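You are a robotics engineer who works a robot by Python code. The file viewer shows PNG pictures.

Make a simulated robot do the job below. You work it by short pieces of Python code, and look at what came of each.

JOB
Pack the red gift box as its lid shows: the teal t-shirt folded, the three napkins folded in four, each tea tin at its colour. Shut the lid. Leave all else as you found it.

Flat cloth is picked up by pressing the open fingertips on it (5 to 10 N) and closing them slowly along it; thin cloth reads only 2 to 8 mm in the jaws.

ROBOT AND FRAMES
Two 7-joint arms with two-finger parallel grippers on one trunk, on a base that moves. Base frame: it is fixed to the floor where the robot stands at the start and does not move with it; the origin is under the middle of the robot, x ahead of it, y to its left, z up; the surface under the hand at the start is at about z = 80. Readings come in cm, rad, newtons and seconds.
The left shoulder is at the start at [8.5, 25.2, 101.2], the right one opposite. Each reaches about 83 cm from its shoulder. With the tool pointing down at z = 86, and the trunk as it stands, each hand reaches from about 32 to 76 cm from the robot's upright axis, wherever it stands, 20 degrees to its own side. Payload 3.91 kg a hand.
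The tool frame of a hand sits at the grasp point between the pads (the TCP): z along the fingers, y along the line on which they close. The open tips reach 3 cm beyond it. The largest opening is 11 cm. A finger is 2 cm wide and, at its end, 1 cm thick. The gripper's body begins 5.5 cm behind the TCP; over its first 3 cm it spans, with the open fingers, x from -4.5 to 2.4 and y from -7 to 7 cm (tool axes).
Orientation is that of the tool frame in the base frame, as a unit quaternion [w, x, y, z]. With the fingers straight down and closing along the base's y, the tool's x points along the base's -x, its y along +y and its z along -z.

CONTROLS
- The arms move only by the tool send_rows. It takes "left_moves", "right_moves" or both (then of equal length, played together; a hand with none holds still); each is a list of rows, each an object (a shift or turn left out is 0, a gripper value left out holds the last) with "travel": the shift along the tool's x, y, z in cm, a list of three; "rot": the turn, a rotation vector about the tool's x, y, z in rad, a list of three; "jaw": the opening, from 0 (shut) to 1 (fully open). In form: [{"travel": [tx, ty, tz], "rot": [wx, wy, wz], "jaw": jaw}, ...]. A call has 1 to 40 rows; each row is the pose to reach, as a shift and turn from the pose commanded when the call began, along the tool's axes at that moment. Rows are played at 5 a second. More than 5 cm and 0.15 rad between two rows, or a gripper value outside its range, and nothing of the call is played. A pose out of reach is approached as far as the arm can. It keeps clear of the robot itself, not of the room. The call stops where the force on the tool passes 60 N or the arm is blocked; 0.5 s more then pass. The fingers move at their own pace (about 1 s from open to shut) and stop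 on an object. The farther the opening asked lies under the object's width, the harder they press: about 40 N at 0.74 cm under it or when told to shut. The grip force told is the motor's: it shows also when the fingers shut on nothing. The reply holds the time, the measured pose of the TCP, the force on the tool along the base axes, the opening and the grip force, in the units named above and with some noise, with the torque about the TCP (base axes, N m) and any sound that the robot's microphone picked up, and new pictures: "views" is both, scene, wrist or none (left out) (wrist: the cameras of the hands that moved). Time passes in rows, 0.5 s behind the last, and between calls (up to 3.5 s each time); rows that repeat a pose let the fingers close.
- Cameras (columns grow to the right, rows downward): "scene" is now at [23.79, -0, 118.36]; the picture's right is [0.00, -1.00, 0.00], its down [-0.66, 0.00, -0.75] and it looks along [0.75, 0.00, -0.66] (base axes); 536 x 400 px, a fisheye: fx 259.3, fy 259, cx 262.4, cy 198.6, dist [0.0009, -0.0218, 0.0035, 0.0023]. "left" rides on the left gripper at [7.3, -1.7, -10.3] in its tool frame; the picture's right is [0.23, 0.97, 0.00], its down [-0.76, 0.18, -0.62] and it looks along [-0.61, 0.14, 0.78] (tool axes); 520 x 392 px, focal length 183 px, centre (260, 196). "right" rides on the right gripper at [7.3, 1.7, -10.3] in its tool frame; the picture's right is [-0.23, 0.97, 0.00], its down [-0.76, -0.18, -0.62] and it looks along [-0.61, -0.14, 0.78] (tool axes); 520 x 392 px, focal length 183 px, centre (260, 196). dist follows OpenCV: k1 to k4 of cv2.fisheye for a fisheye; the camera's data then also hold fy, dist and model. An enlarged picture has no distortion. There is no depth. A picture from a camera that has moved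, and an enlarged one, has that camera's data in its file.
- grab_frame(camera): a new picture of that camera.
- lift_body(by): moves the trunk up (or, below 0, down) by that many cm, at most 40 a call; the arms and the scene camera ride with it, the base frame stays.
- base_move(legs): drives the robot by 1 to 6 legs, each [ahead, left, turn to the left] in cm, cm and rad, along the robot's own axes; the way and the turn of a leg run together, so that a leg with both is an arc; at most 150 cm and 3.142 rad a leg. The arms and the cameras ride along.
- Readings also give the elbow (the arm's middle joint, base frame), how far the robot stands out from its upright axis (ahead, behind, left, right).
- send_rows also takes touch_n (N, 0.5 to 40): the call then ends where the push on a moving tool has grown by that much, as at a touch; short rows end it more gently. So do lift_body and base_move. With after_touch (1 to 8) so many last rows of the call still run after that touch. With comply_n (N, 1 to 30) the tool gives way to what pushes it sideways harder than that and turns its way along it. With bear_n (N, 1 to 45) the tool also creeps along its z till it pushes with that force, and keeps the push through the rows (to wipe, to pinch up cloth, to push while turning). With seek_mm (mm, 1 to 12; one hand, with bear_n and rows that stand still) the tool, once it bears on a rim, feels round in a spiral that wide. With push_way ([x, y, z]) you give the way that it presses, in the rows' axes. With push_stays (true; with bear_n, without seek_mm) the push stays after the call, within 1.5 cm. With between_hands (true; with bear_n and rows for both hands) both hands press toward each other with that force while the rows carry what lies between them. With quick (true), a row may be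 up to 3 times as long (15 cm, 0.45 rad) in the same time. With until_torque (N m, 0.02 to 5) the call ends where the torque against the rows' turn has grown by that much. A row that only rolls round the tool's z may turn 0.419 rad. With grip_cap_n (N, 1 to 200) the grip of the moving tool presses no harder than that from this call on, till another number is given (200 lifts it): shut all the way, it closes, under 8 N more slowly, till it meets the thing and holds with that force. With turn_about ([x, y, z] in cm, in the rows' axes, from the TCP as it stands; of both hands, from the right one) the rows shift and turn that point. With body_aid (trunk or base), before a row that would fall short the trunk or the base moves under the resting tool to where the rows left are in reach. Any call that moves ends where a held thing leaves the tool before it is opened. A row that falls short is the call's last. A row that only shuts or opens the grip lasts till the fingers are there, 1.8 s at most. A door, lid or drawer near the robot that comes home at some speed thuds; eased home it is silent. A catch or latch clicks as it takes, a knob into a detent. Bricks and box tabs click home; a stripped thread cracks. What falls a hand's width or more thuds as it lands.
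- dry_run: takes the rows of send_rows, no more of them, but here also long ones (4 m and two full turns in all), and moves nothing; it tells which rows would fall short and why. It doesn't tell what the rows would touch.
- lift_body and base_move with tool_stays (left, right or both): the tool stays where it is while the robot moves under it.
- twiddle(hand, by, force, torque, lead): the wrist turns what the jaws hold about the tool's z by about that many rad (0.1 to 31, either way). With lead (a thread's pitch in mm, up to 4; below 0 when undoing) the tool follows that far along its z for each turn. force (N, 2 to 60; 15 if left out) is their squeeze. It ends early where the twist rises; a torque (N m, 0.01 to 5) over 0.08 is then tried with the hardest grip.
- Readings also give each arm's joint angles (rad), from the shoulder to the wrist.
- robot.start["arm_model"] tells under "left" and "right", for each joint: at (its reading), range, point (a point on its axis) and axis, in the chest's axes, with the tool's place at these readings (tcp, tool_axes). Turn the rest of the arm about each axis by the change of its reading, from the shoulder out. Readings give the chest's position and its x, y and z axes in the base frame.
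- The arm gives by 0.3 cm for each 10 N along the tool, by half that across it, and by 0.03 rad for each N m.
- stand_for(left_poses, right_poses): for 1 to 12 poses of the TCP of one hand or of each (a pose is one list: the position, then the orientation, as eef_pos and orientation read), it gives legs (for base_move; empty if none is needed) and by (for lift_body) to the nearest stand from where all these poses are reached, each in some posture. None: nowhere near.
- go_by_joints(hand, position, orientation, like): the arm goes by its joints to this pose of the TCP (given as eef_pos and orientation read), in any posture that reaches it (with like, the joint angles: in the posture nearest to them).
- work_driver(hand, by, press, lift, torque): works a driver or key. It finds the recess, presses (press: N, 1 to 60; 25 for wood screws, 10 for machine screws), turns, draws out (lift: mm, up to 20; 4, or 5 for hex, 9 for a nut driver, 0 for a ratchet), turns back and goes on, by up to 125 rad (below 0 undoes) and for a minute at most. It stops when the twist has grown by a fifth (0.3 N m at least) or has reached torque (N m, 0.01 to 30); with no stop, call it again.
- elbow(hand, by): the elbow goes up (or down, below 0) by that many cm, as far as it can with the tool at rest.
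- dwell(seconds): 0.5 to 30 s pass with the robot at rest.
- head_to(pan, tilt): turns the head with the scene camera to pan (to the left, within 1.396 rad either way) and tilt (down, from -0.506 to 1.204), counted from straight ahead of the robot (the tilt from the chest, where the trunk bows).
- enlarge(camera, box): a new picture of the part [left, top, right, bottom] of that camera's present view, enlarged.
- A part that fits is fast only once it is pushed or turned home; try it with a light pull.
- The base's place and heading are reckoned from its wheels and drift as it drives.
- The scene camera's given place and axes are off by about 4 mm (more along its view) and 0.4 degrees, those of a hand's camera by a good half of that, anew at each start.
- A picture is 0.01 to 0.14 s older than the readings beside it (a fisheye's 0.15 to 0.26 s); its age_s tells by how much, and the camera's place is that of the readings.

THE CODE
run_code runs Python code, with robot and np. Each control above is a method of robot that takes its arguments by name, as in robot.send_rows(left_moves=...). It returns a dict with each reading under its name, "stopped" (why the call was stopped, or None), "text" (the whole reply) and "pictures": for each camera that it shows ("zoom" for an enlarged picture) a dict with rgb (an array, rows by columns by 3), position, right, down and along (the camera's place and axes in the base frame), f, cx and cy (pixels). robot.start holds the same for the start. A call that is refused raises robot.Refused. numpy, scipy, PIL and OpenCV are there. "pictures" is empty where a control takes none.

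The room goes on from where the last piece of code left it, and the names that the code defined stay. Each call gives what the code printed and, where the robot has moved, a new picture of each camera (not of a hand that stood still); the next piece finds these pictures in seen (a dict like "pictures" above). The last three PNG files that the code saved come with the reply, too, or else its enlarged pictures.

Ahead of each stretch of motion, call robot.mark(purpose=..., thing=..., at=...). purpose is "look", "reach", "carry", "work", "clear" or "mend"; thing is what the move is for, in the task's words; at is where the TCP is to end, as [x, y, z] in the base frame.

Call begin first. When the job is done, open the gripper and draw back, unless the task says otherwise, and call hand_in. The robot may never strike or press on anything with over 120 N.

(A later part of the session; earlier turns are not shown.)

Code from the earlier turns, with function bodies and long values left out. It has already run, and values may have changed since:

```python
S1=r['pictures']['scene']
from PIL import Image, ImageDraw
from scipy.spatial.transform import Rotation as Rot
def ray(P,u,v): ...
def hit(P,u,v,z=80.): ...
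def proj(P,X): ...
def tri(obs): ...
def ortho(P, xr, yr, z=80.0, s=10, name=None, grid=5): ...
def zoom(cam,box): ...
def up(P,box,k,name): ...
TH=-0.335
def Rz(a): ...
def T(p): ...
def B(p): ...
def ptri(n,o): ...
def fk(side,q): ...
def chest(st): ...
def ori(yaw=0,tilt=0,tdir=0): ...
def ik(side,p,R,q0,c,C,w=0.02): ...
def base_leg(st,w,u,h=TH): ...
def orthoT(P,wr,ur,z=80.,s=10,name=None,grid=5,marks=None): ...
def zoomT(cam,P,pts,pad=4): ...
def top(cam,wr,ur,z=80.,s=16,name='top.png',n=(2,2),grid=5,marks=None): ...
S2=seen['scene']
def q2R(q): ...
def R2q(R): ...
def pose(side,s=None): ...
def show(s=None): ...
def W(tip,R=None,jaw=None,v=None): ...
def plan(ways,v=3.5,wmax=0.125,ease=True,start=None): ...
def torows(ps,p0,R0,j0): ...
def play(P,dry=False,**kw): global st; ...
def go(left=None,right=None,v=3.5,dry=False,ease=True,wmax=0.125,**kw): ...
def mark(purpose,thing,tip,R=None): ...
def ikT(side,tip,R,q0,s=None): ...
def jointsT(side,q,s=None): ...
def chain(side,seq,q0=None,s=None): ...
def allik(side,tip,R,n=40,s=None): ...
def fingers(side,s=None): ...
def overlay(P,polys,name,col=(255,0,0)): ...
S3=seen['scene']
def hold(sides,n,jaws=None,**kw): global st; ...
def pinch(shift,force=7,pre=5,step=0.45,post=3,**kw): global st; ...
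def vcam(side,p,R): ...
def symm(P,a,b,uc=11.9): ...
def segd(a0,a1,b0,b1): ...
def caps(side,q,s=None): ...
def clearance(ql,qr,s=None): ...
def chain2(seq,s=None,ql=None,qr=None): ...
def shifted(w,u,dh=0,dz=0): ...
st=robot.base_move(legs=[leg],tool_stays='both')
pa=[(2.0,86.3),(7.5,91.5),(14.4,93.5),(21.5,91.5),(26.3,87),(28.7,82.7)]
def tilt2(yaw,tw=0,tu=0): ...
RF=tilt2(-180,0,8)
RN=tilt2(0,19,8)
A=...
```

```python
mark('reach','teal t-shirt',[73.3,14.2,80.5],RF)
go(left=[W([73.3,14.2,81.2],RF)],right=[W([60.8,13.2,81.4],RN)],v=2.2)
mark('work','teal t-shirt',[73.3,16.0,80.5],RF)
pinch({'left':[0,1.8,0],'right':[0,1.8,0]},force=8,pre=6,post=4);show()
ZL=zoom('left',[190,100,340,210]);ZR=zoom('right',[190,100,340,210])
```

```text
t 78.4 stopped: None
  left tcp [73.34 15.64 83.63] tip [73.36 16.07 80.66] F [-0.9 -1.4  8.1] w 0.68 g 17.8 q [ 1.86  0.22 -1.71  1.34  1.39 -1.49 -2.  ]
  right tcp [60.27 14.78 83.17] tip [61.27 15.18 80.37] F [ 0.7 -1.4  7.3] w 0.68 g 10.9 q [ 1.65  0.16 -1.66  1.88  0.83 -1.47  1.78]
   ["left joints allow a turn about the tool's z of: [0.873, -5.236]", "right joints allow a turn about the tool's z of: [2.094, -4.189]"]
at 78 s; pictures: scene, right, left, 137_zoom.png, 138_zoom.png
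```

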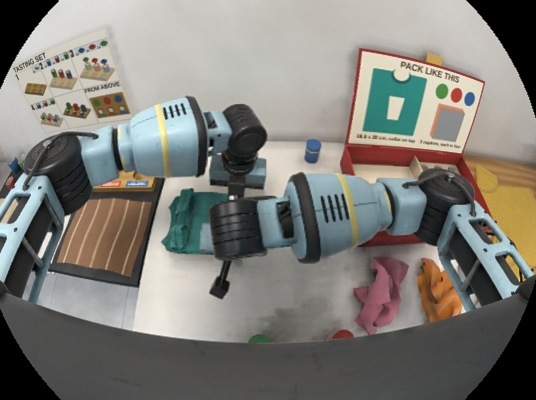

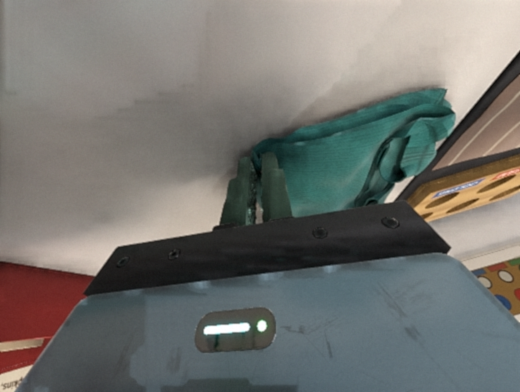

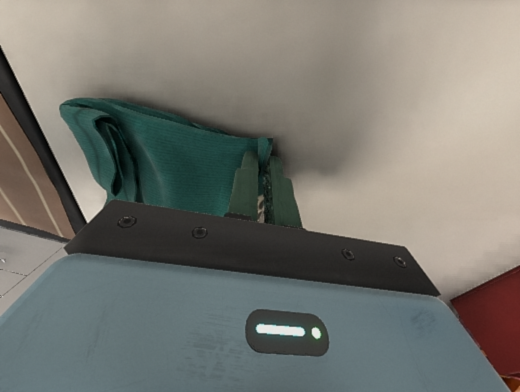

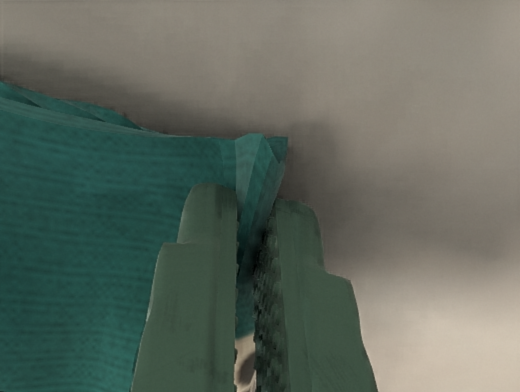

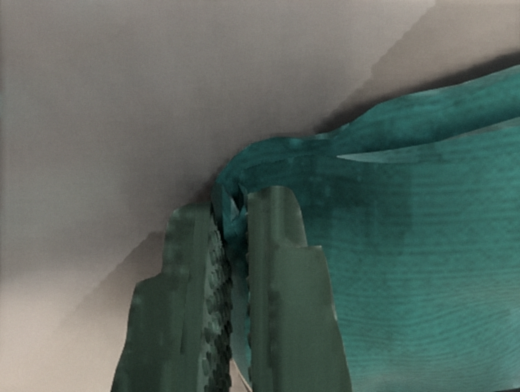

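```python
def pair(c,ang,sep,tl,tr,lean=0,off=(0,0,0)):
    """centre c, turn ang (0: left hand far, 90: left hand left), inward tilts tl, tr, lean toward the packet's side"""
    M=Rz(np.radians(ang)); d=M@np.array([sep/2,0,0]); c=np.array(c,float)
    return W(c+d+np.array(off)/2,M@tilt2(-180,-tl,lean)),W(c-d-np.array(off)/2,M@tilt2(0,tr,lean))
seq=[pair([67.3,16.2,85],2,12.1,0,19,6),pair([67,17,94],4,12.1,0,19,3),pair([66,16,103],18,12.1,2,18,0),pair([64.5,12.5,107.5],55,12.2,6,14,0,(0.3,0,0)),pair([64,9,108],90,12.3,10,10,0,(0.6,0,0))]
A=dict(left=[s[0] for s in seq],right=[s[1] for s in seq],v=2.6,wmax=0.1)
mark('carry','teal t-shirt',seq[-1][0]['tip'],seq[-1][0]['R'])
go(**A,dry=True)
chain2([((a['tip'],a['R']),(b['tip'],b['R'])) for a,b in seq])
```

```text
every row is in reach
[73. 16. 85.] [61. 16. 85.] err 0.0 0.0 (np.float64(6.4), 'fore', 'fore') [ 1.9  0.3 -1.7  1.4  1.5 -1.5 -2. ] [ 1.7  0.1 -1.6  1.9  0.9 -1.6  1.7]
[73. 17. 94.] [61. 17. 94.] err 0.0 0.0 (np.float64(6.5), 'fore', 'body') [ 2.   0.4 -1.6  1.5  1.6 -1.6 -1.9] [ 1.9  0.1 -1.5  1.9  1.1 -1.7  1.7]
[ 72.  18. 103.] [ 60.  14. 103.] err 0.0 0.0 (np.float64(6.9), 'body', 'body') [ 2.2  0.4 -1.5  1.5  1.7 -1.7 -1.7] [ 2.   0.1 -1.3  1.9  1.4 -1.8  1.4]
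[ 68.  17. 108.] [ 61.   8. 108.] err 0.0 0.0 (np.float64(7.2), 'body', 'body') [ 2.2  0.4 -1.5  1.6  1.9 -1.7 -1. ] [ 2.   0.3 -1.1  2.   1.6 -1.8  0.7]
[ 64.  15. 108.] [ 64.   3. 108.] err 0.0 0.0 (np.float64(7.1), 'body', 'body') [ 2.4  0.5 -1.5  1.8  2.  -1.5 -0.3] [ 2.   0.4 -1.   1.8  1.7 -1.9 -0.1]
at 78 s; pictures: scene
```

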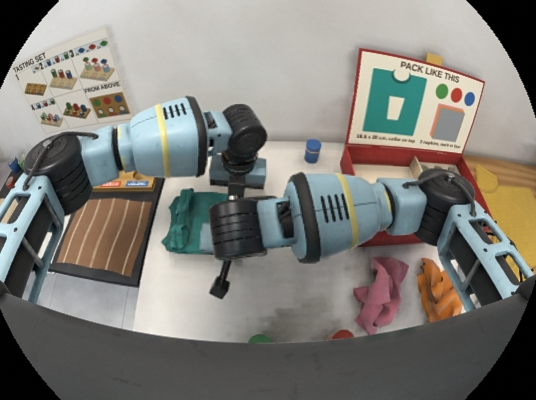

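```python
mark('carry','teal t-shirt',seq[-1][0]['tip'],seq[-1][0]['R'])
go(**A);show()
Z=zoom('scene',[200,100,330,260]);Z=zoom('left',[200,60,340,200]);Z=zoom('right',[190,60,330,200])
```

```text
t 83.6 stopped: None
  left tcp [ 64.45  15.9  110.57] tip [ 64.45  15.37 107.62] F [ 0.   0.2 -0.4] w 0.47 g 40.3 q [ 2.25  0.5  -1.42  1.81  1.88 -1.6  -0.23]
  right tcp [ 64.01   2.53 110.59] tip [ 63.99   3.04 107.63] F [-0.5  0.6 -0.6] w 0.61 g 7.5 q [ 2.07  0.45 -1.19  1.82  1.76 -1.78 -0.16]
   ["left joints allow a turn about the tool's z of: [2.793, -3.665]", "right joints allow a turn about the tool's z of: [3.665, -2.793]"]
at 84 s; pictures: scene, right, left, 143_zoom.png, 144_zoom.png, 145_zoom.png
```

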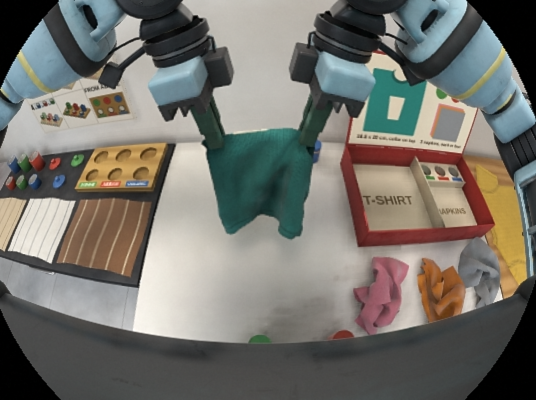

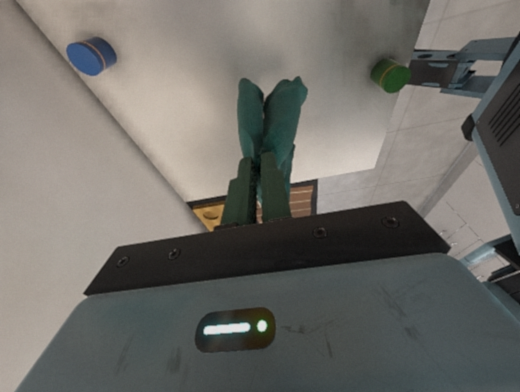

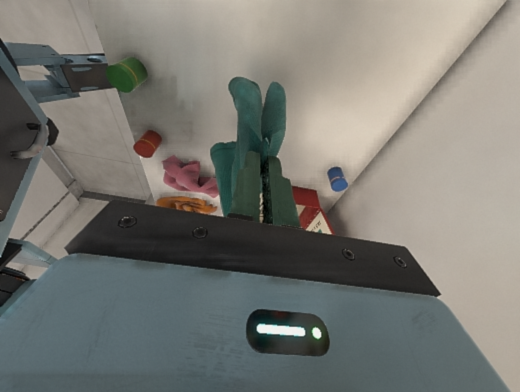

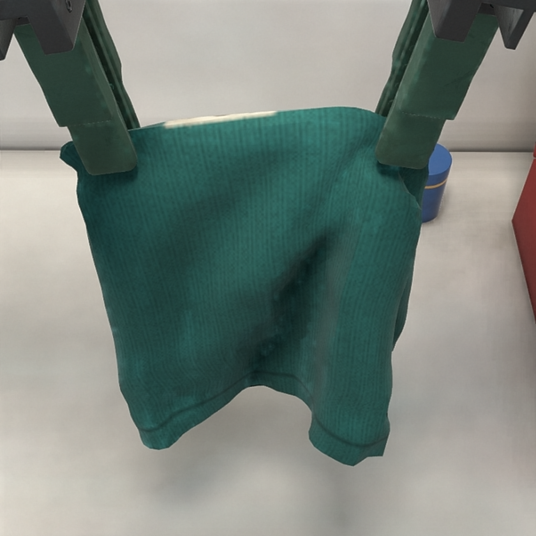

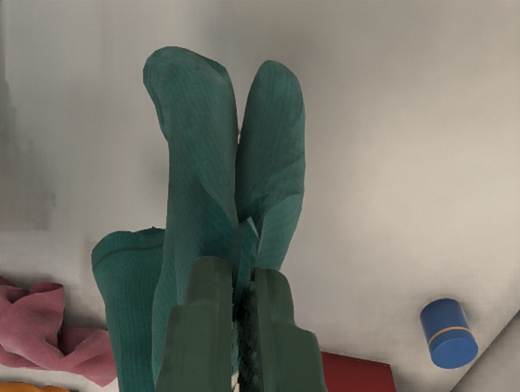

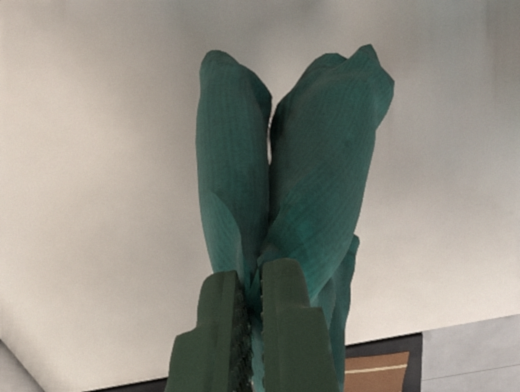

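```python
s2=shifted(19.5,-6)
seq=[pair([64,-6,108],90,12.3,10,10,0),pair([76,-23.4,108],90,12.3,10,10,15),pair([83,-23.4,98.5],90,12.3,10,10,25),pair([65.2,-23.4,82],90,12.3,10,10,0)]
chain2([((a['tip'],a['R']),(b['tip'],b['R'])) for a,b in seq],s2)
mark('carry','teal t-shirt',[64.4,0.4,107.6])
leg=base_leg(st,19.5,-6,TH);st=robot.base_move(legs=[leg]);show();print(T([*st['robot x, y, heading'][:2],0]),st['robot x, y, heading'][2])
S4=st['pictures']['scene']
ZB=zoomT('scene',S4,[[60,-11,80],[60,-53,80],[88,-11,87],[88,-53,87]]);Image.fromarray(ZB['rgb']).save('box.png')
PS=top('scene',(56,92),(-56,-8),z=87,s=20,n=(1,2),grid=2)
```

```text
[ 64.   0. 108.] [ 64. -12. 108.] err 0.0 0.0 (np.float64(7.1), 'body', 'body') [ 2.3  0.5 -1.4  1.8  1.9 -1.6 -0.2] [ 2.1  0.5 -1.2  1.8  1.8 -1.8 -0.2]
[ 76. -17. 108.] [ 76. -30. 108.] err 2.1 0.0 (np.float64(8.4), 'body', 'body') [ 2.3 -0.4 -1.6  0.3  2.  -1.8 -0.8] [ 2.2  0.6 -1.4  1.1  1.9 -2.  -0.9]
[ 83. -17.  98.] [ 83. -30.  98.] err 8.7 2.3 (np.float64(11.2), 'body', 'body') [ 2.1 -0.4 -1.6  0.2  2.  -1.7 -0.9] [ 2.1  0.1 -2.1  0.2  2.3 -2.  -1.4]
[ 65. -17.  82.] [ 65. -30.  82.] err 0.0 0.0 (np.float64(7.1), 'body', 'body') [ 1.9 -0.  -1.7  1.4  1.5 -1.2 -0.1] [ 2.1  0.9 -2.1  1.9  1.6 -1.  -0.6]
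t 85.8 stopped: None
  left tcp [ 64.42   1.21 110.58] tip [ 64.42   0.68 107.63] F [ 0.3 -0.2 -0.1] w 0.47 g 39.7 q [ 2.26  0.51 -1.43  1.81  1.88 -1.6  -0.23]
  right tcp [ 63.9  -12.15 110.59] tip [ 63.88 -11.64 107.63] F [-0.3  0.8 -0.4] w 0.61 g 7.4 q [ 2.07  0.45 -1.19  1.82  1.76 -1.78 -0.16]
[18.98256375 -5.55809082  0.        ] -0.336
at 86 s; pictures: scene, right, left, box.png, top.png
```

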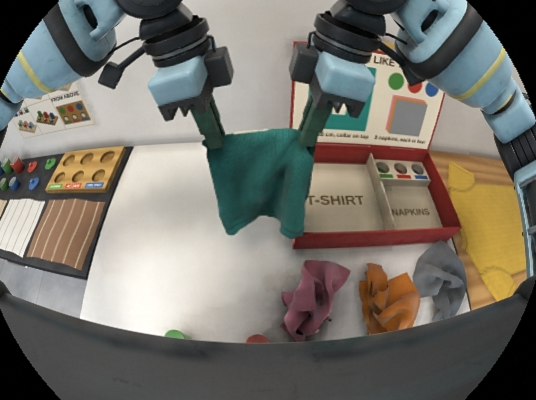

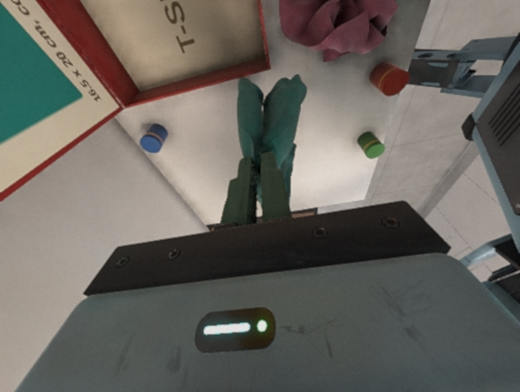

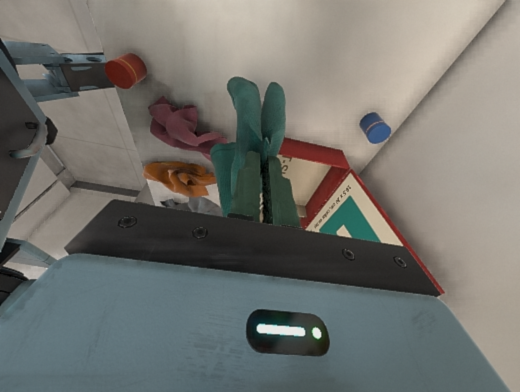

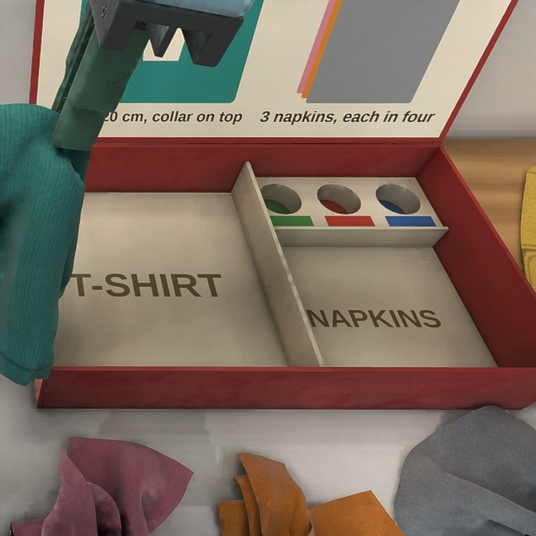

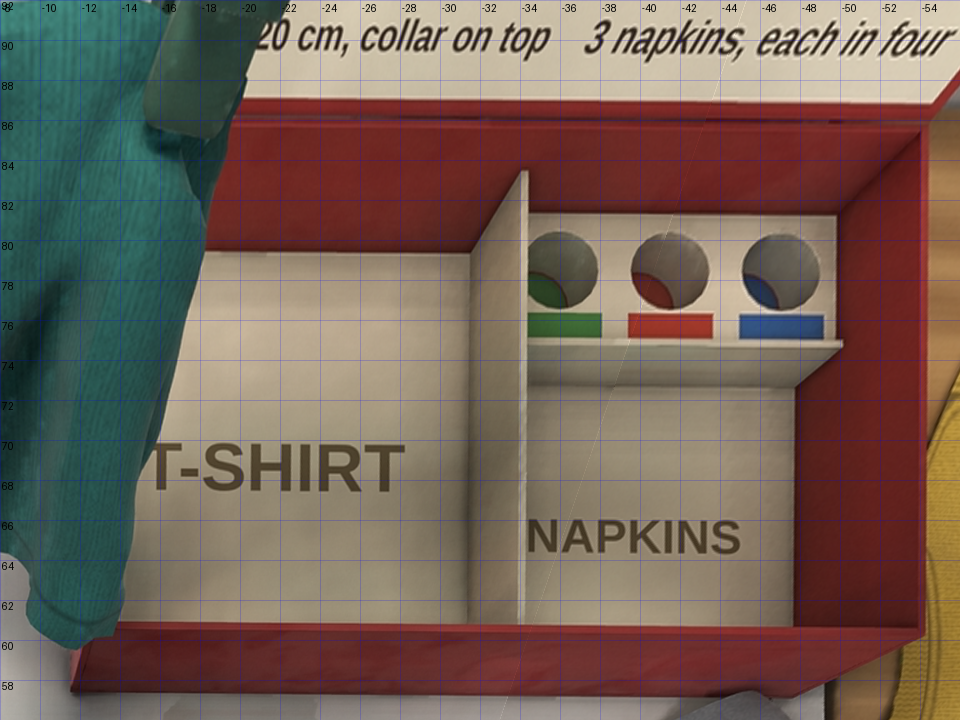

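```python
ptri('lid TL',[(S1,343,42),(S2,270,89),(S4,293,41),(S3,354,35)])
ptri('lid TR',[(S2,388,89),(S3,468,63)])
seq=[pair([68,-14,108.3],90,12.3,10,10,-7,(0.6,0,0)),pair([75.5,-22.8,107],90,12.3,10,10,-17,(0.6,0,0)),pair([81.5,-23.9,101.5],90,12.3,10,10,-25,(0.6,0,0))]
seq2=[pair([82,-23.9,98.5],90,12.3,10,10,-25,(0.6,0,0)),pair([74,-23.9,91.5],90,12.3,10,10,-20,(0.6,0,0)),pair([65.4,-23.9,82.5],90,12.3,10,10,-3,(0.6,0,0))]
chain2([((a['tip'],a['R']),(b['tip'],b['R'])) for a,b in seq+seq2])
A=dict(left=[s[0] for s in seq+seq2],right=[s[1] for s in seq+seq2],v=2.6,wmax=0.1)
go(**A,dry=True)
```

```text
lid TL [ 92.6 -12.3 111.7] [[1.2, -0.2], [-0.8, 0.1], [0.2, 0.9], [-0.6, -0.5]]
lid TR [ 89.4 -51.2 112.6] [[-0.9, -1.3], [0.7, 1.6]]
[ 68.  -8. 108.] [ 68. -20. 108.] err 0.0 0.0 (np.float64(7.1), 'body', 'body') [ 2.3  0.3 -1.5  1.6  1.8 -1.5 -0.2] [ 2.1  0.7 -1.2  1.9  1.7 -1.8 -0.4]
[ 76. -17. 107.] [ 75. -29. 107.] err 0.0 0.0 (np.float64(7.1), 'body', 'body') [ 2.3 -0.  -1.5  1.2  1.6 -1.4 -0.3] [ 2.   0.8 -1.2  1.8  1.5 -1.6 -0.7]
[ 82. -18. 102.] [ 81. -30. 102.] err 0.0 0.0 (np.float64(7.1), 'body', 'body') [ 2.2 -0.1 -1.6  1.1  1.4 -1.2 -0.4] [ 1.9  0.8 -1.2  1.7  1.3 -1.4 -0.8]
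[ 82. -18.  98.] [ 82. -30.  98.] err 0.0 0.0 (np.float64(7.1), 'body', 'body') [ 2.1 -0.1 -1.7  1.   1.4 -1.2 -0.4] [ 1.9  0.8 -1.2  1.7  1.3 -1.4 -0.8]
[ 74. -18.  92.] [ 74. -30.  92.] err 0.0 0.0 (np.float64(7.1), 'body', 'body') [ 2.1 -0.  -1.7  1.4  1.3 -1.2 -0.1] [ 1.7  1.  -1.3  1.9  1.3 -1.3 -0.7]
[ 66. -18.  82.] [ 65. -30.  82.] err 0.0 0.0 (np.float64(7.1), 'body', 'body') [ 1.9 -0.  -1.8  1.4  1.5 -1.2 -0.1] [ 1.6  1.  -1.4  2.   1.4 -1.3 -0.6]
every row is in reach
at 87 s; pictures: scene
```

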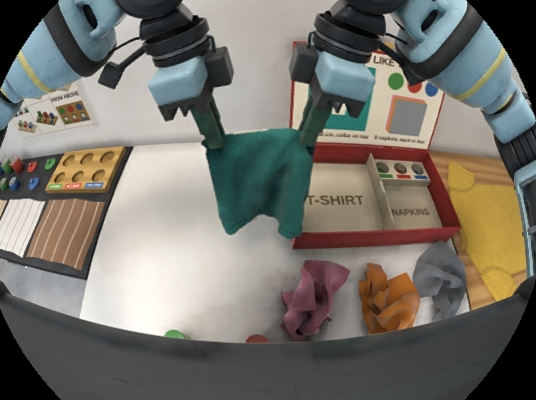

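```python
seq=[pair([68,-14,108.5],90,12.3,10,10,-7,(0.6,0,0)),pair([75,-22.8,107.5],90,12.3,10,10,-15,(0.6,0,0)),pair([80.3,-23.9,101.5],90,12.3,10,10,-20,(0.6,0,0))]
mark('carry','teal t-shirt',seq[-1][0]['tip'],seq[-1][0]['R'])
go(left=[s[0] for s in seq],right=[s[1] for s in seq],v=2.4,wmax=0.1);show()
Z=zoom('scene',[280,90,400,250]);ZL=zoom('left',[170,30,370,200]);ZR=zoom('right',[160,30,360,200])
```

```text
t 90.8 stopped: None
  left tcp [ 79.6  -17.4  104.21] tip [ 80.6  -17.92 101.43] F [-0.1  0.3 -0.1] w 0.47 g 39.8 q [ 2.17 -0.12 -1.58  1.01  1.48 -1.32 -0.45]
  right tcp [ 78.98 -30.7  104.25] tip [ 79.99 -30.18 101.47] F [-0.4  0.1 -0.5] w 0.58 g 6.5 q [ 1.89  0.81 -1.18  1.64  1.38 -1.51 -0.81]
   ["left joints allow a turn about the tool's z of: [2.443, -3.491]", "right joints allow a turn about the tool's z of: [3.84, -2.094]"]
at 91 s; pictures: scene, right, left, 156_zoom.png, 157_zoom.png, 158_zoom.png
```

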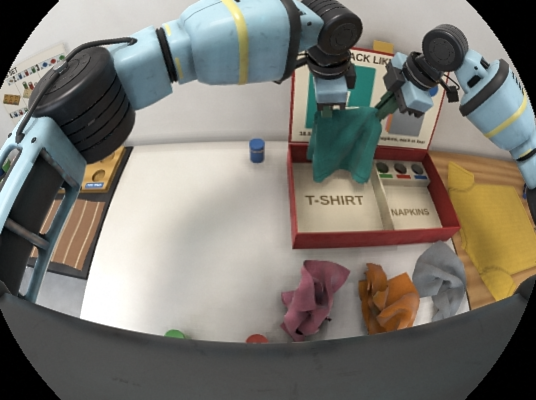

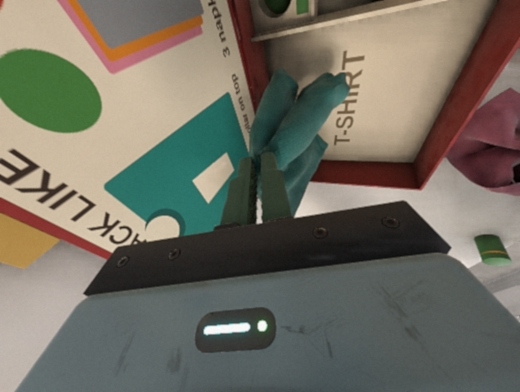

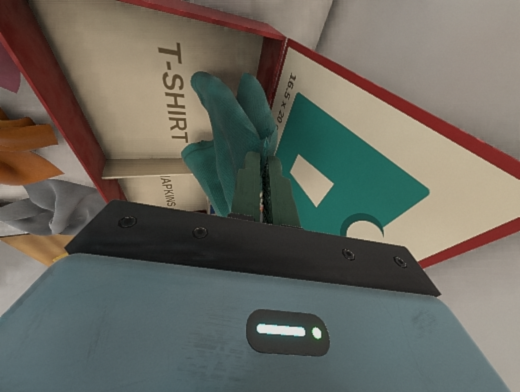

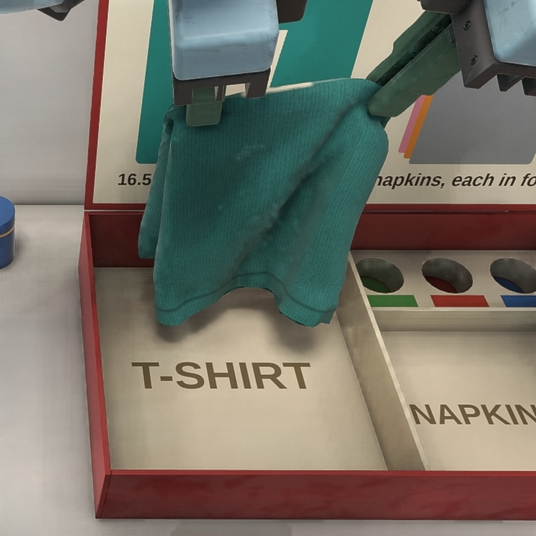

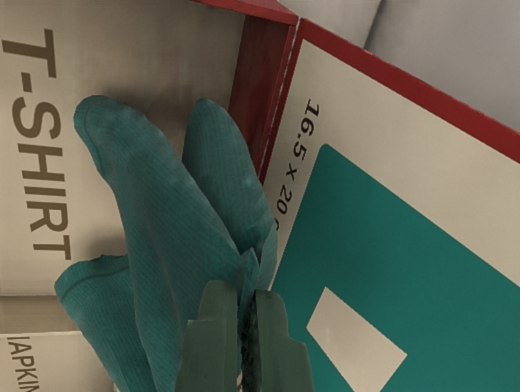

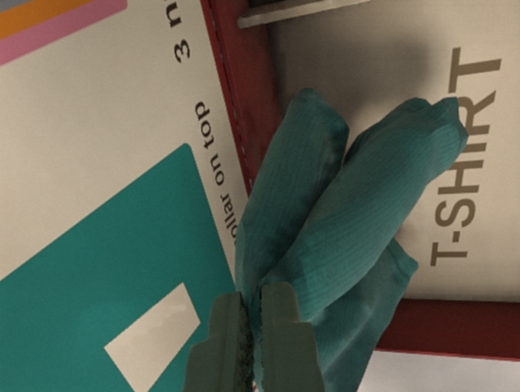

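```python
ptri('hem L',[(Z,165,324),(ZL,88,100)])
ptri('hem R',[(Z,331,318),(ZR,458,98)])
ptri('collar half L',[(Z,145,256),(ZL,205,98)])
print('R collar half on planes',[T(hit(ZR,308,88,z)).round(1) for z in (83,85)])
print('right cam: divider floor far',T(hit(ZR,270,25,80.3)).round(1),'left cam far-left floor corner',T(hit(ZL,246,8,80.3)).round(1))
```

```text
hem L [ 77.  -18.5  82.4] [[-7.6, 1.7], [1.0, 12.9]]
hem R [ 74.2 -31.2  86.6] [[2.1, 1.8], [-3.5, 4.0]]
collar half L [ 83.7 -17.2  83.8] [[-8.9, 1.8], [-1.0, 15.3]]
R collar half on planes [array([ 82.4, -31.8,  83. ]), array([ 81.8, -32.4,  85. ])]
right cam: divider floor far [ 85.  -34.7  80.3] left cam far-left floor corner [ 86.4 -12.4  80.3]
at 91 s; pictures: none, as the robot has not moved
```

```python
o=(0.6,0,0)
seq=[pair([84,-23.9,101],90,12.3,10,10,-29,o),pair([83.8,-23.9,98.6],90,12.3,10,10,-30,o),pair([79.5,-23.9,96.8],90,12.3,10,10,-30,o),pair([74.5,-23.9,92.5],90,12.3,10,10,-26,o)]
mark('carry','teal t-shirt',[65.7,-17.7,82.5])
A=dict(left=[s[0] for s in seq],right=[s[1] for s in seq],v=1.5,wmax=0.08)
go(**A,dry=True);go(**A);show()
Z=zoom('scene',[280,110,400,250]);ZL=zoom('left',[170,30,370,200]);ZR=zoom('right',[160,30,360,200])
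```

```text
every row is in reach
t 94.2 stopped: None
  left tcp [ 73.54 -17.28  95.18] tip [ 74.85 -17.8   92.53] F [-0.   0.3 -0.1] w 0.47 g 40.1 q [ 2.1  -0.02 -1.76  1.44  1.22 -1.19 -0.03]
  right tcp [ 72.93 -30.56  95.08] tip [ 74.23 -30.03  92.43] F [-0.   0.1 -0.2] w 0.58 g 6.4 q [ 1.69  1.   -1.25  2.    1.15 -1.27 -0.62]
   ["left joints allow a turn about the tool's z of: [2.967, -3.665]", "right joints allow a turn about the tool's z of: [4.189, -2.443]"]
at 94 s; pictures: scene, right, left, 162_zoom.png, 163_zoom.png, 164_zoom.png
```

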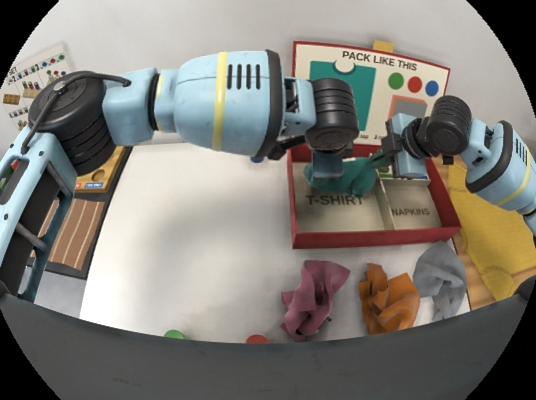

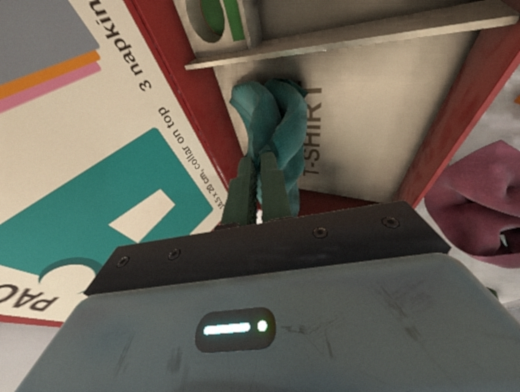

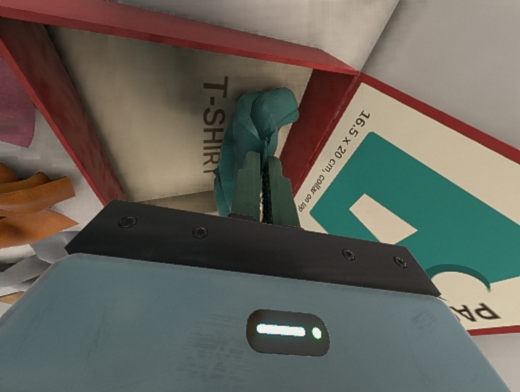

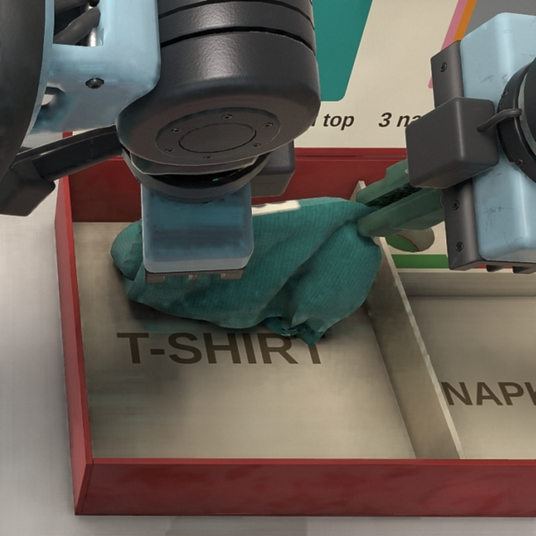

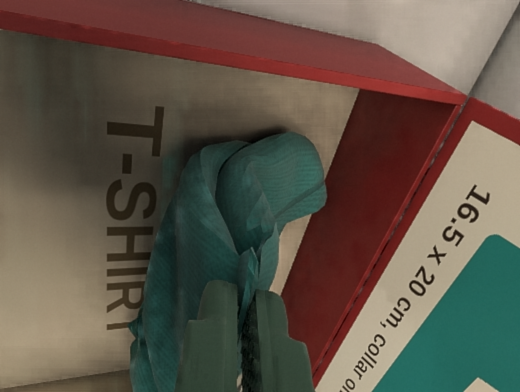

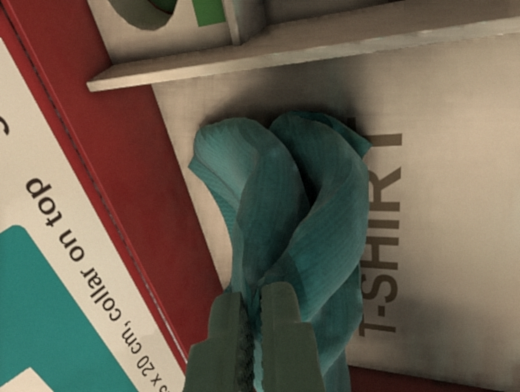

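```python
seq=[pair([77,-23.9,98],90,12.3,10,10,-28,o),pair([81,-23.9,102],90,12.5,10,10,-30,o),pair([85,-23.9,101.5],90,12.7,10,10,-33,o)]
mark('mend','teal t-shirt',seq[-1][0]['tip'],seq[-1][0]['R'])
A=dict(left=[s[0] for s in seq],right=[s[1] for s in seq],v=2,wmax=0.08)
go(**A,dry=True);go(**A);show()
Z=zoom('scene',[280,90,400,230]);ZL=zoom('left',[170,30,370,200]);ZR=zoom('right',[160,30,360,200])
```

```text
every row is in reach
t 96.8 stopped: None
  left tcp [ 83.75 -17.04 103.94] tip [ 85.35 -17.56 101.46] F [ 0.  -0.3 -0.3] w 0.47 g 40.3 q [ 2.18 -0.12 -1.68  1.02  1.32 -1.15 -0.39]
  right tcp [ 83.05 -30.74 104.06] tip [ 84.67 -30.23 101.58] F [-0.2  0.9 -0.4] w 0.58 g 6.7 q [ 1.86  0.81 -1.2   1.65  1.2  -1.3  -0.82]
   ["left joints allow a turn about the tool's z of: [2.618, -3.491]", "right joints allow a turn about the tool's z of: [4.887, -2.094]"]
at 97 s; pictures: scene, right, left, 168_zoom.png, 169_zoom.png, 170_zoom.png
```

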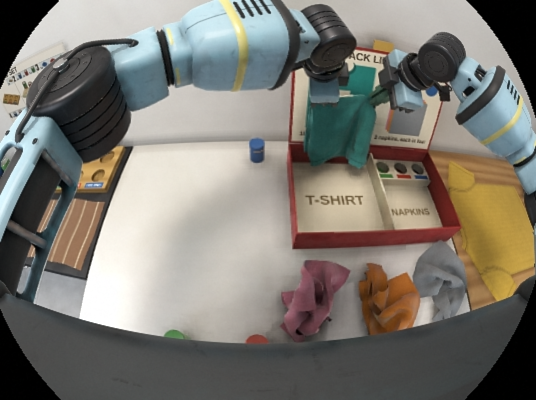

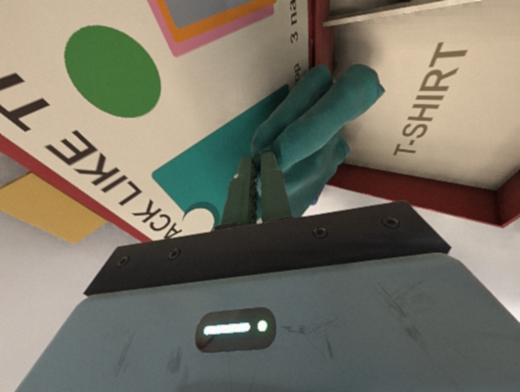

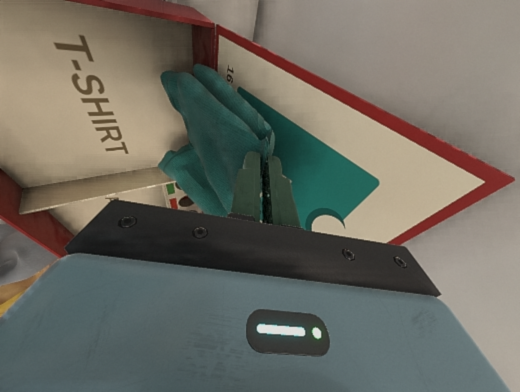

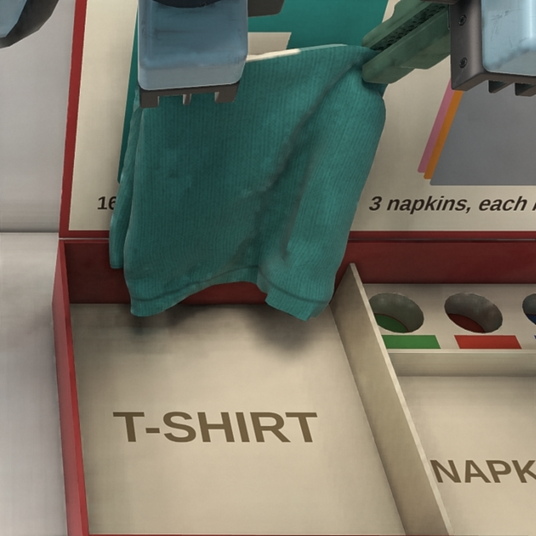

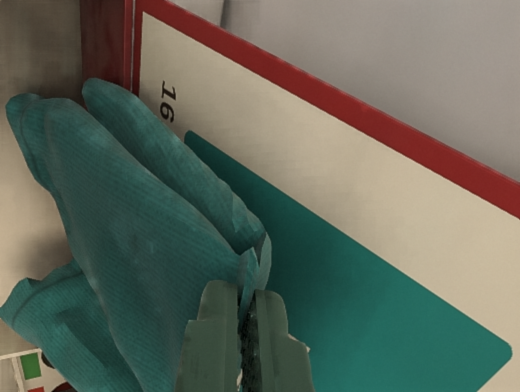

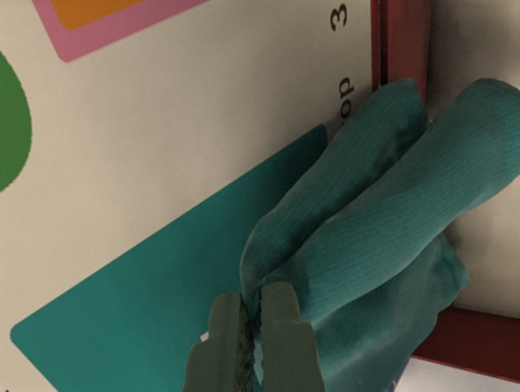

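```python
seq=[pair([84.6,-23.9,98.3],90,12.6,10,10,-33,o),pair([82.5,-23.9,96.8],90,12.6,10,10,-33,o),pair([77,-23.9,95.3],90,12.6,10,10,-32,o),pair([71.5,-23.9,91.5],90,12.6,10,10,-26,o)]
mark('carry','teal t-shirt',[65,-17.6,82.5])
A=dict(left=[s[0] for s in seq],right=[s[1] for s in seq],v=1.5,wmax=0.08)
go(**A);show()
Z=zoom('scene',[280,130,400,260]);ZL=zoom('left',[190,40,390,210]);ZR=zoom('right',[140,40,340,210])
```

```text
t 100.8 stopped: None
  left tcp [ 70.49 -17.01  94.19] tip [ 71.8  -17.55  91.55] F [ 0.4 -0.7  0. ] w 0.43 g 40.3 q [ 2.1  -0.   -1.78  1.56  1.18 -1.2   0.08]
  right tcp [ 69.9 -30.8  94.1] tip [ 71.2  -30.27  91.45] F [-0.2  1.  -0.3] w 0.58 g 6.4 q [ 1.64  1.06 -1.26  2.11  1.12 -1.25 -0.57]
   ["left joints allow a turn about the tool's z of: [3.142, -3.665]", "right joints allow a turn about the tool's z of: [4.189, -2.443]"]
at 101 s; pictures: scene, right, left, 173_zoom.png, 174_zoom.png, 175_zoom.png
```

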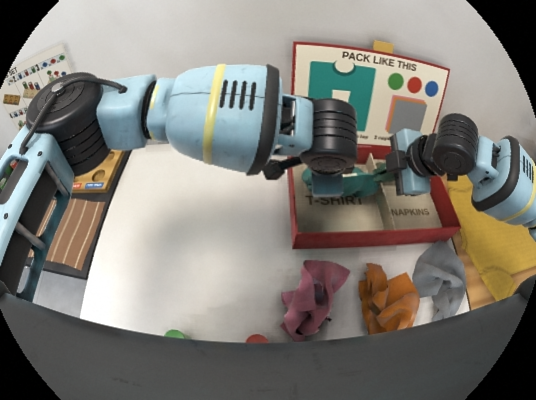

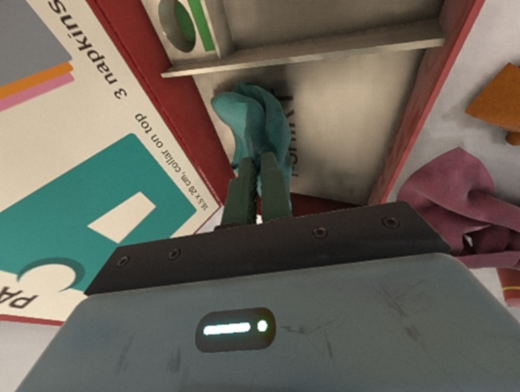

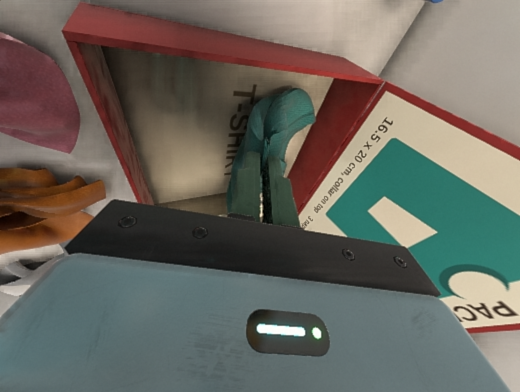

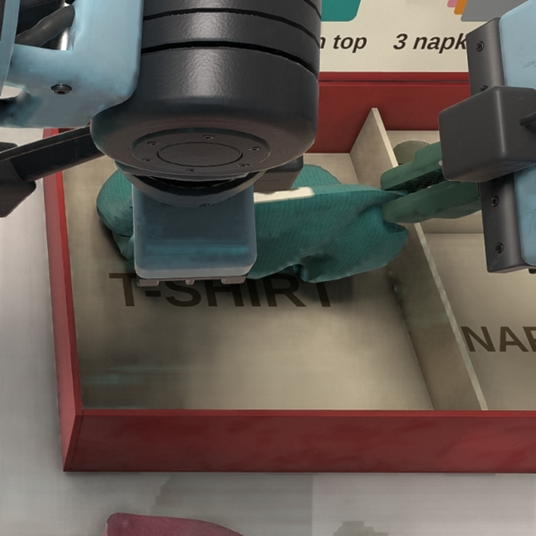

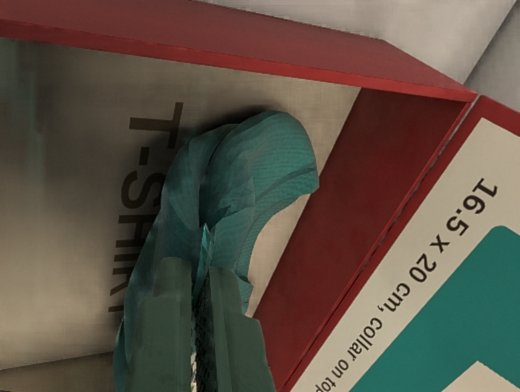

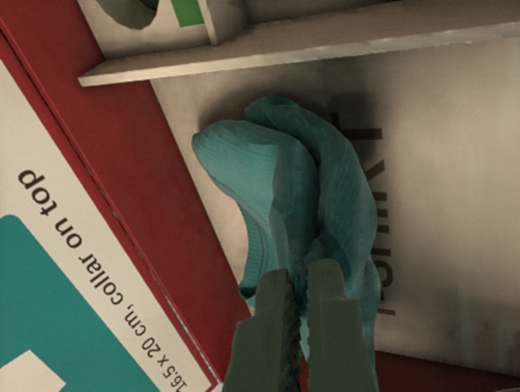

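```python
Lp=seen['left'];Rp=seen['right']
print('left: near wall top inner',T(hit(Lp,79,42,87)).round(1),T(hit(Lp,140,180,87)).round(1),'floor',T(hit(Lp,105,48,80.3)).round(1))
print('right: near wall floor',T(hit(Rp,370,203,80.3)).round(1),'div top',T(hit(Rp,443,44,85)).round(1),T(hit(Rp,163,75,85)).round(1))
seq=[pair([67.8,-23.9,87],90,12.6,10,10,-14,o),pair([65.2,-23.9,82.6],90,12.6,10,10,-3,o)]
mark('carry','teal t-shirt',seq[-1][0]['tip'],seq[-1][0]['R'])
go(left=[s[0] for s in seq],right=[s[1] for s in seq],v=1.6,wmax=0.08);show()
ZL=zoom('left',[190,40,420,210]);ZR=zoom('right',[110,40,340,210])
```

```text
left: near wall top inner [ 62.  -11.9  87. ] [ 62.5 -21.9  87. ] floor [ 62.2 -13.9  80.3]
right: near wall floor [ 61.  -14.4  80.3] div top [ 61.1 -35.3  85. ] [ 84.6 -35.9  85. ]
t 103.1 stopped: None
  left tcp [ 65.3  -17.1   85.58] tip [ 65.46 -17.62  82.63] F [ 0.6 -0.3  0.4] w 0.43 g 39.9 q [ 1.91 -0.02 -1.76  1.43  1.45 -1.19 -0.09]
  right tcp [ 64.8  -30.67  85.56] tip [ 64.94 -30.15  82.61] F [-0.3  0.6 -0.1] w 0.58 g 5.6 q [ 1.55  1.   -1.32  1.98  1.35 -1.36 -0.63]
   ["left joints allow a turn about the tool's z of: [2.793, -3.142]", "right joints allow a turn about the tool's z of: [3.665, -2.269]"]
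at 103 s; pictures: scene, right, left, 178_zoom.png, 179_zoom.png
```

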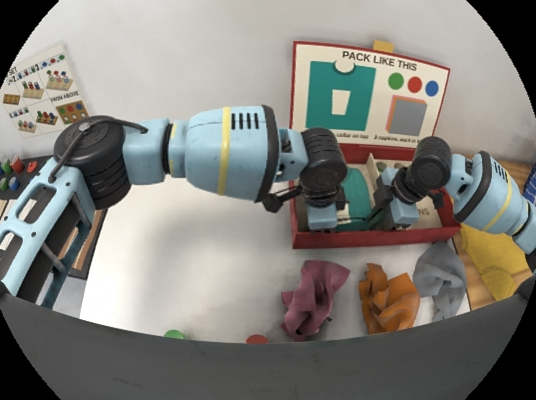

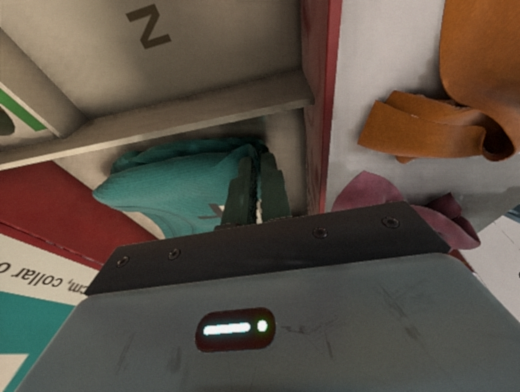

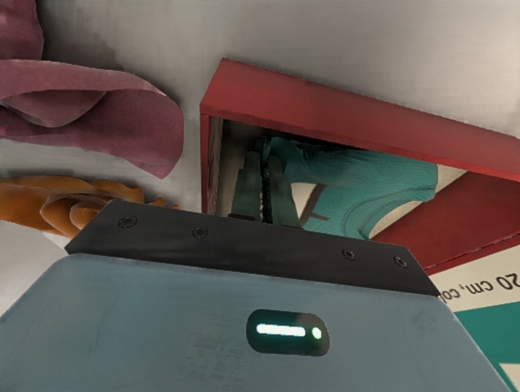

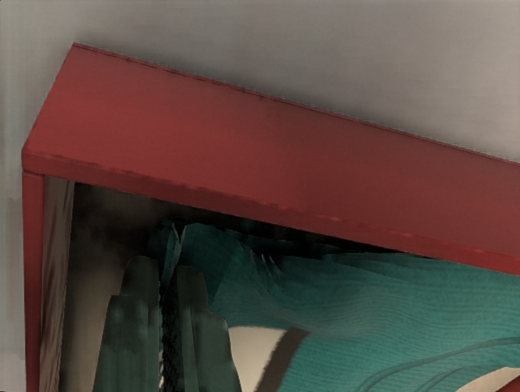

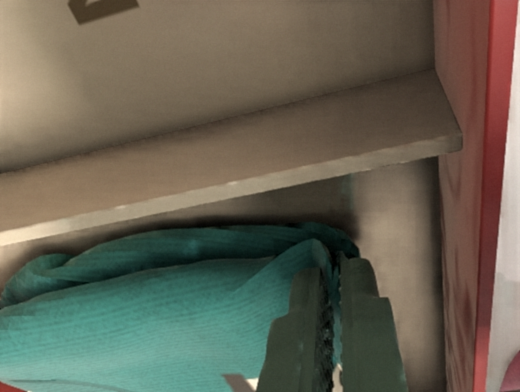

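```python
mark('clear','teal t-shirt',[62,-10,99])
pl,Rl=pose('left');pr,Rr=pose('right')
go(left=[W([65.5,-17.6,82.7],None,1.9,v=0.12),W([65.4,-17.4,85.5],None,2.1,v=1.5),W([65,-16.5,91],None,3),W([62,-10,99],ori(-80),4)],
   right=[W([64.9,-30.15,82.7],None,1.9,v=0.12),W([64.7,-30.3,85.5],None,2.1,v=1.5),W([64.5,-31,91],None,3),W([59,-34,99],ori(70),4)],v=3.5);show()
PS=top('scene',(56,90),(-40,-8),z=82,s=24,n=(1,1),grid=2)
ZS=zoom('scene',[285,150,390,250]);Image.fromarray(ZS['rgb']).save('zs.png')
```

```text
t 105.9 stopped: None
  left tcp [ 62.11  -9.94 102.09] tip [62.1  -9.93 99.09] F [ 0.1  0.3 -0.2] w 4.0 g 0.0 q [ 2.2   0.13 -1.59  1.66  1.76 -1.56  0.14]
  right tcp [ 58.95 -34.02 102.01] tip [ 58.95 -34.03  99.01] F [-0.3 -0.  -0.3] w 3.96 g 0.0 q [ 1.86  1.09 -1.18  2.2   1.66 -1.82 -0.12]
   ["left joints allow a turn about the tool's z of: [3.142, -3.142]", "right joints allow a turn about the tool's z of: [3.142, -2.793]"]
at 106 s; pictures: scene, right, left, top.png, zs.png
```

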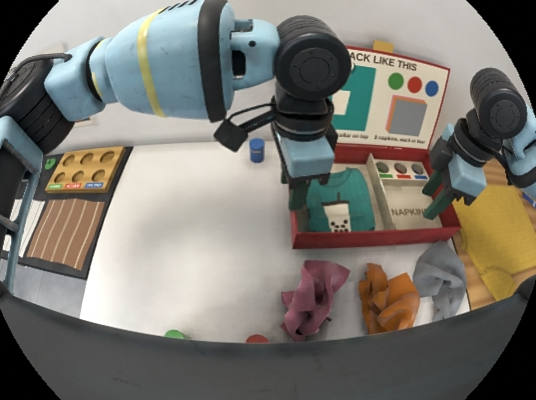

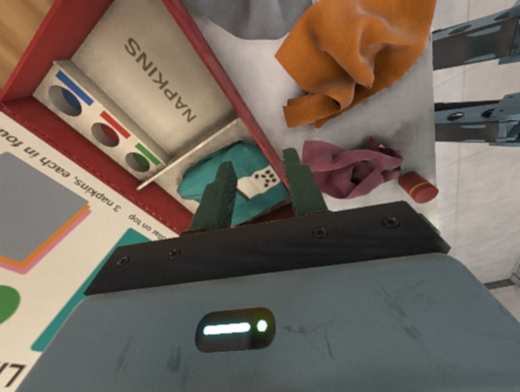

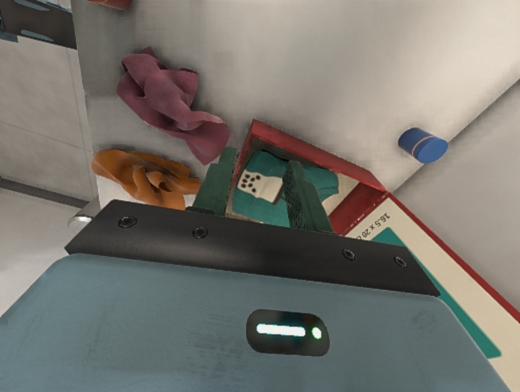

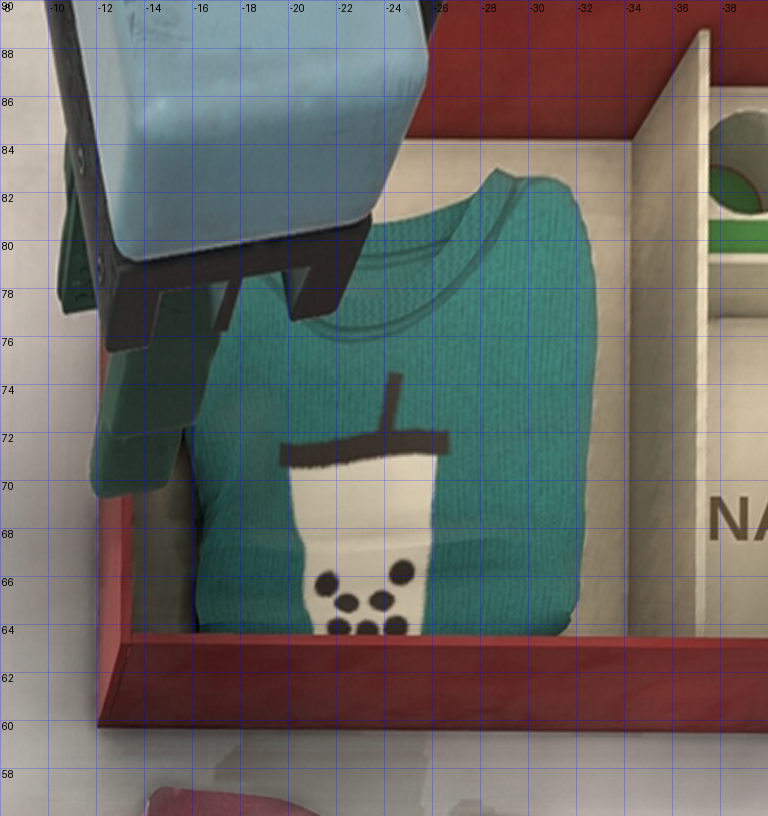

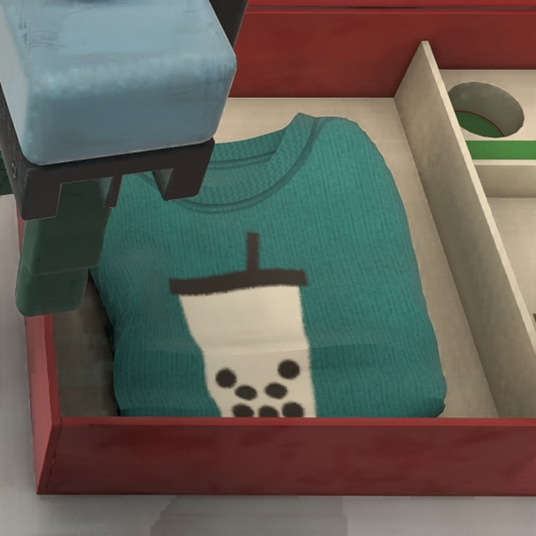

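```python
Z=zoom('scene',[272,255,360,345]);ZL=zoom('left',[105,40,240,170]);ZR=zoom('right',[295,120,415,215])
```

```text
at 106 s; pictures: 186_zoom.png, 187_zoom.png, 188_zoom.png
```

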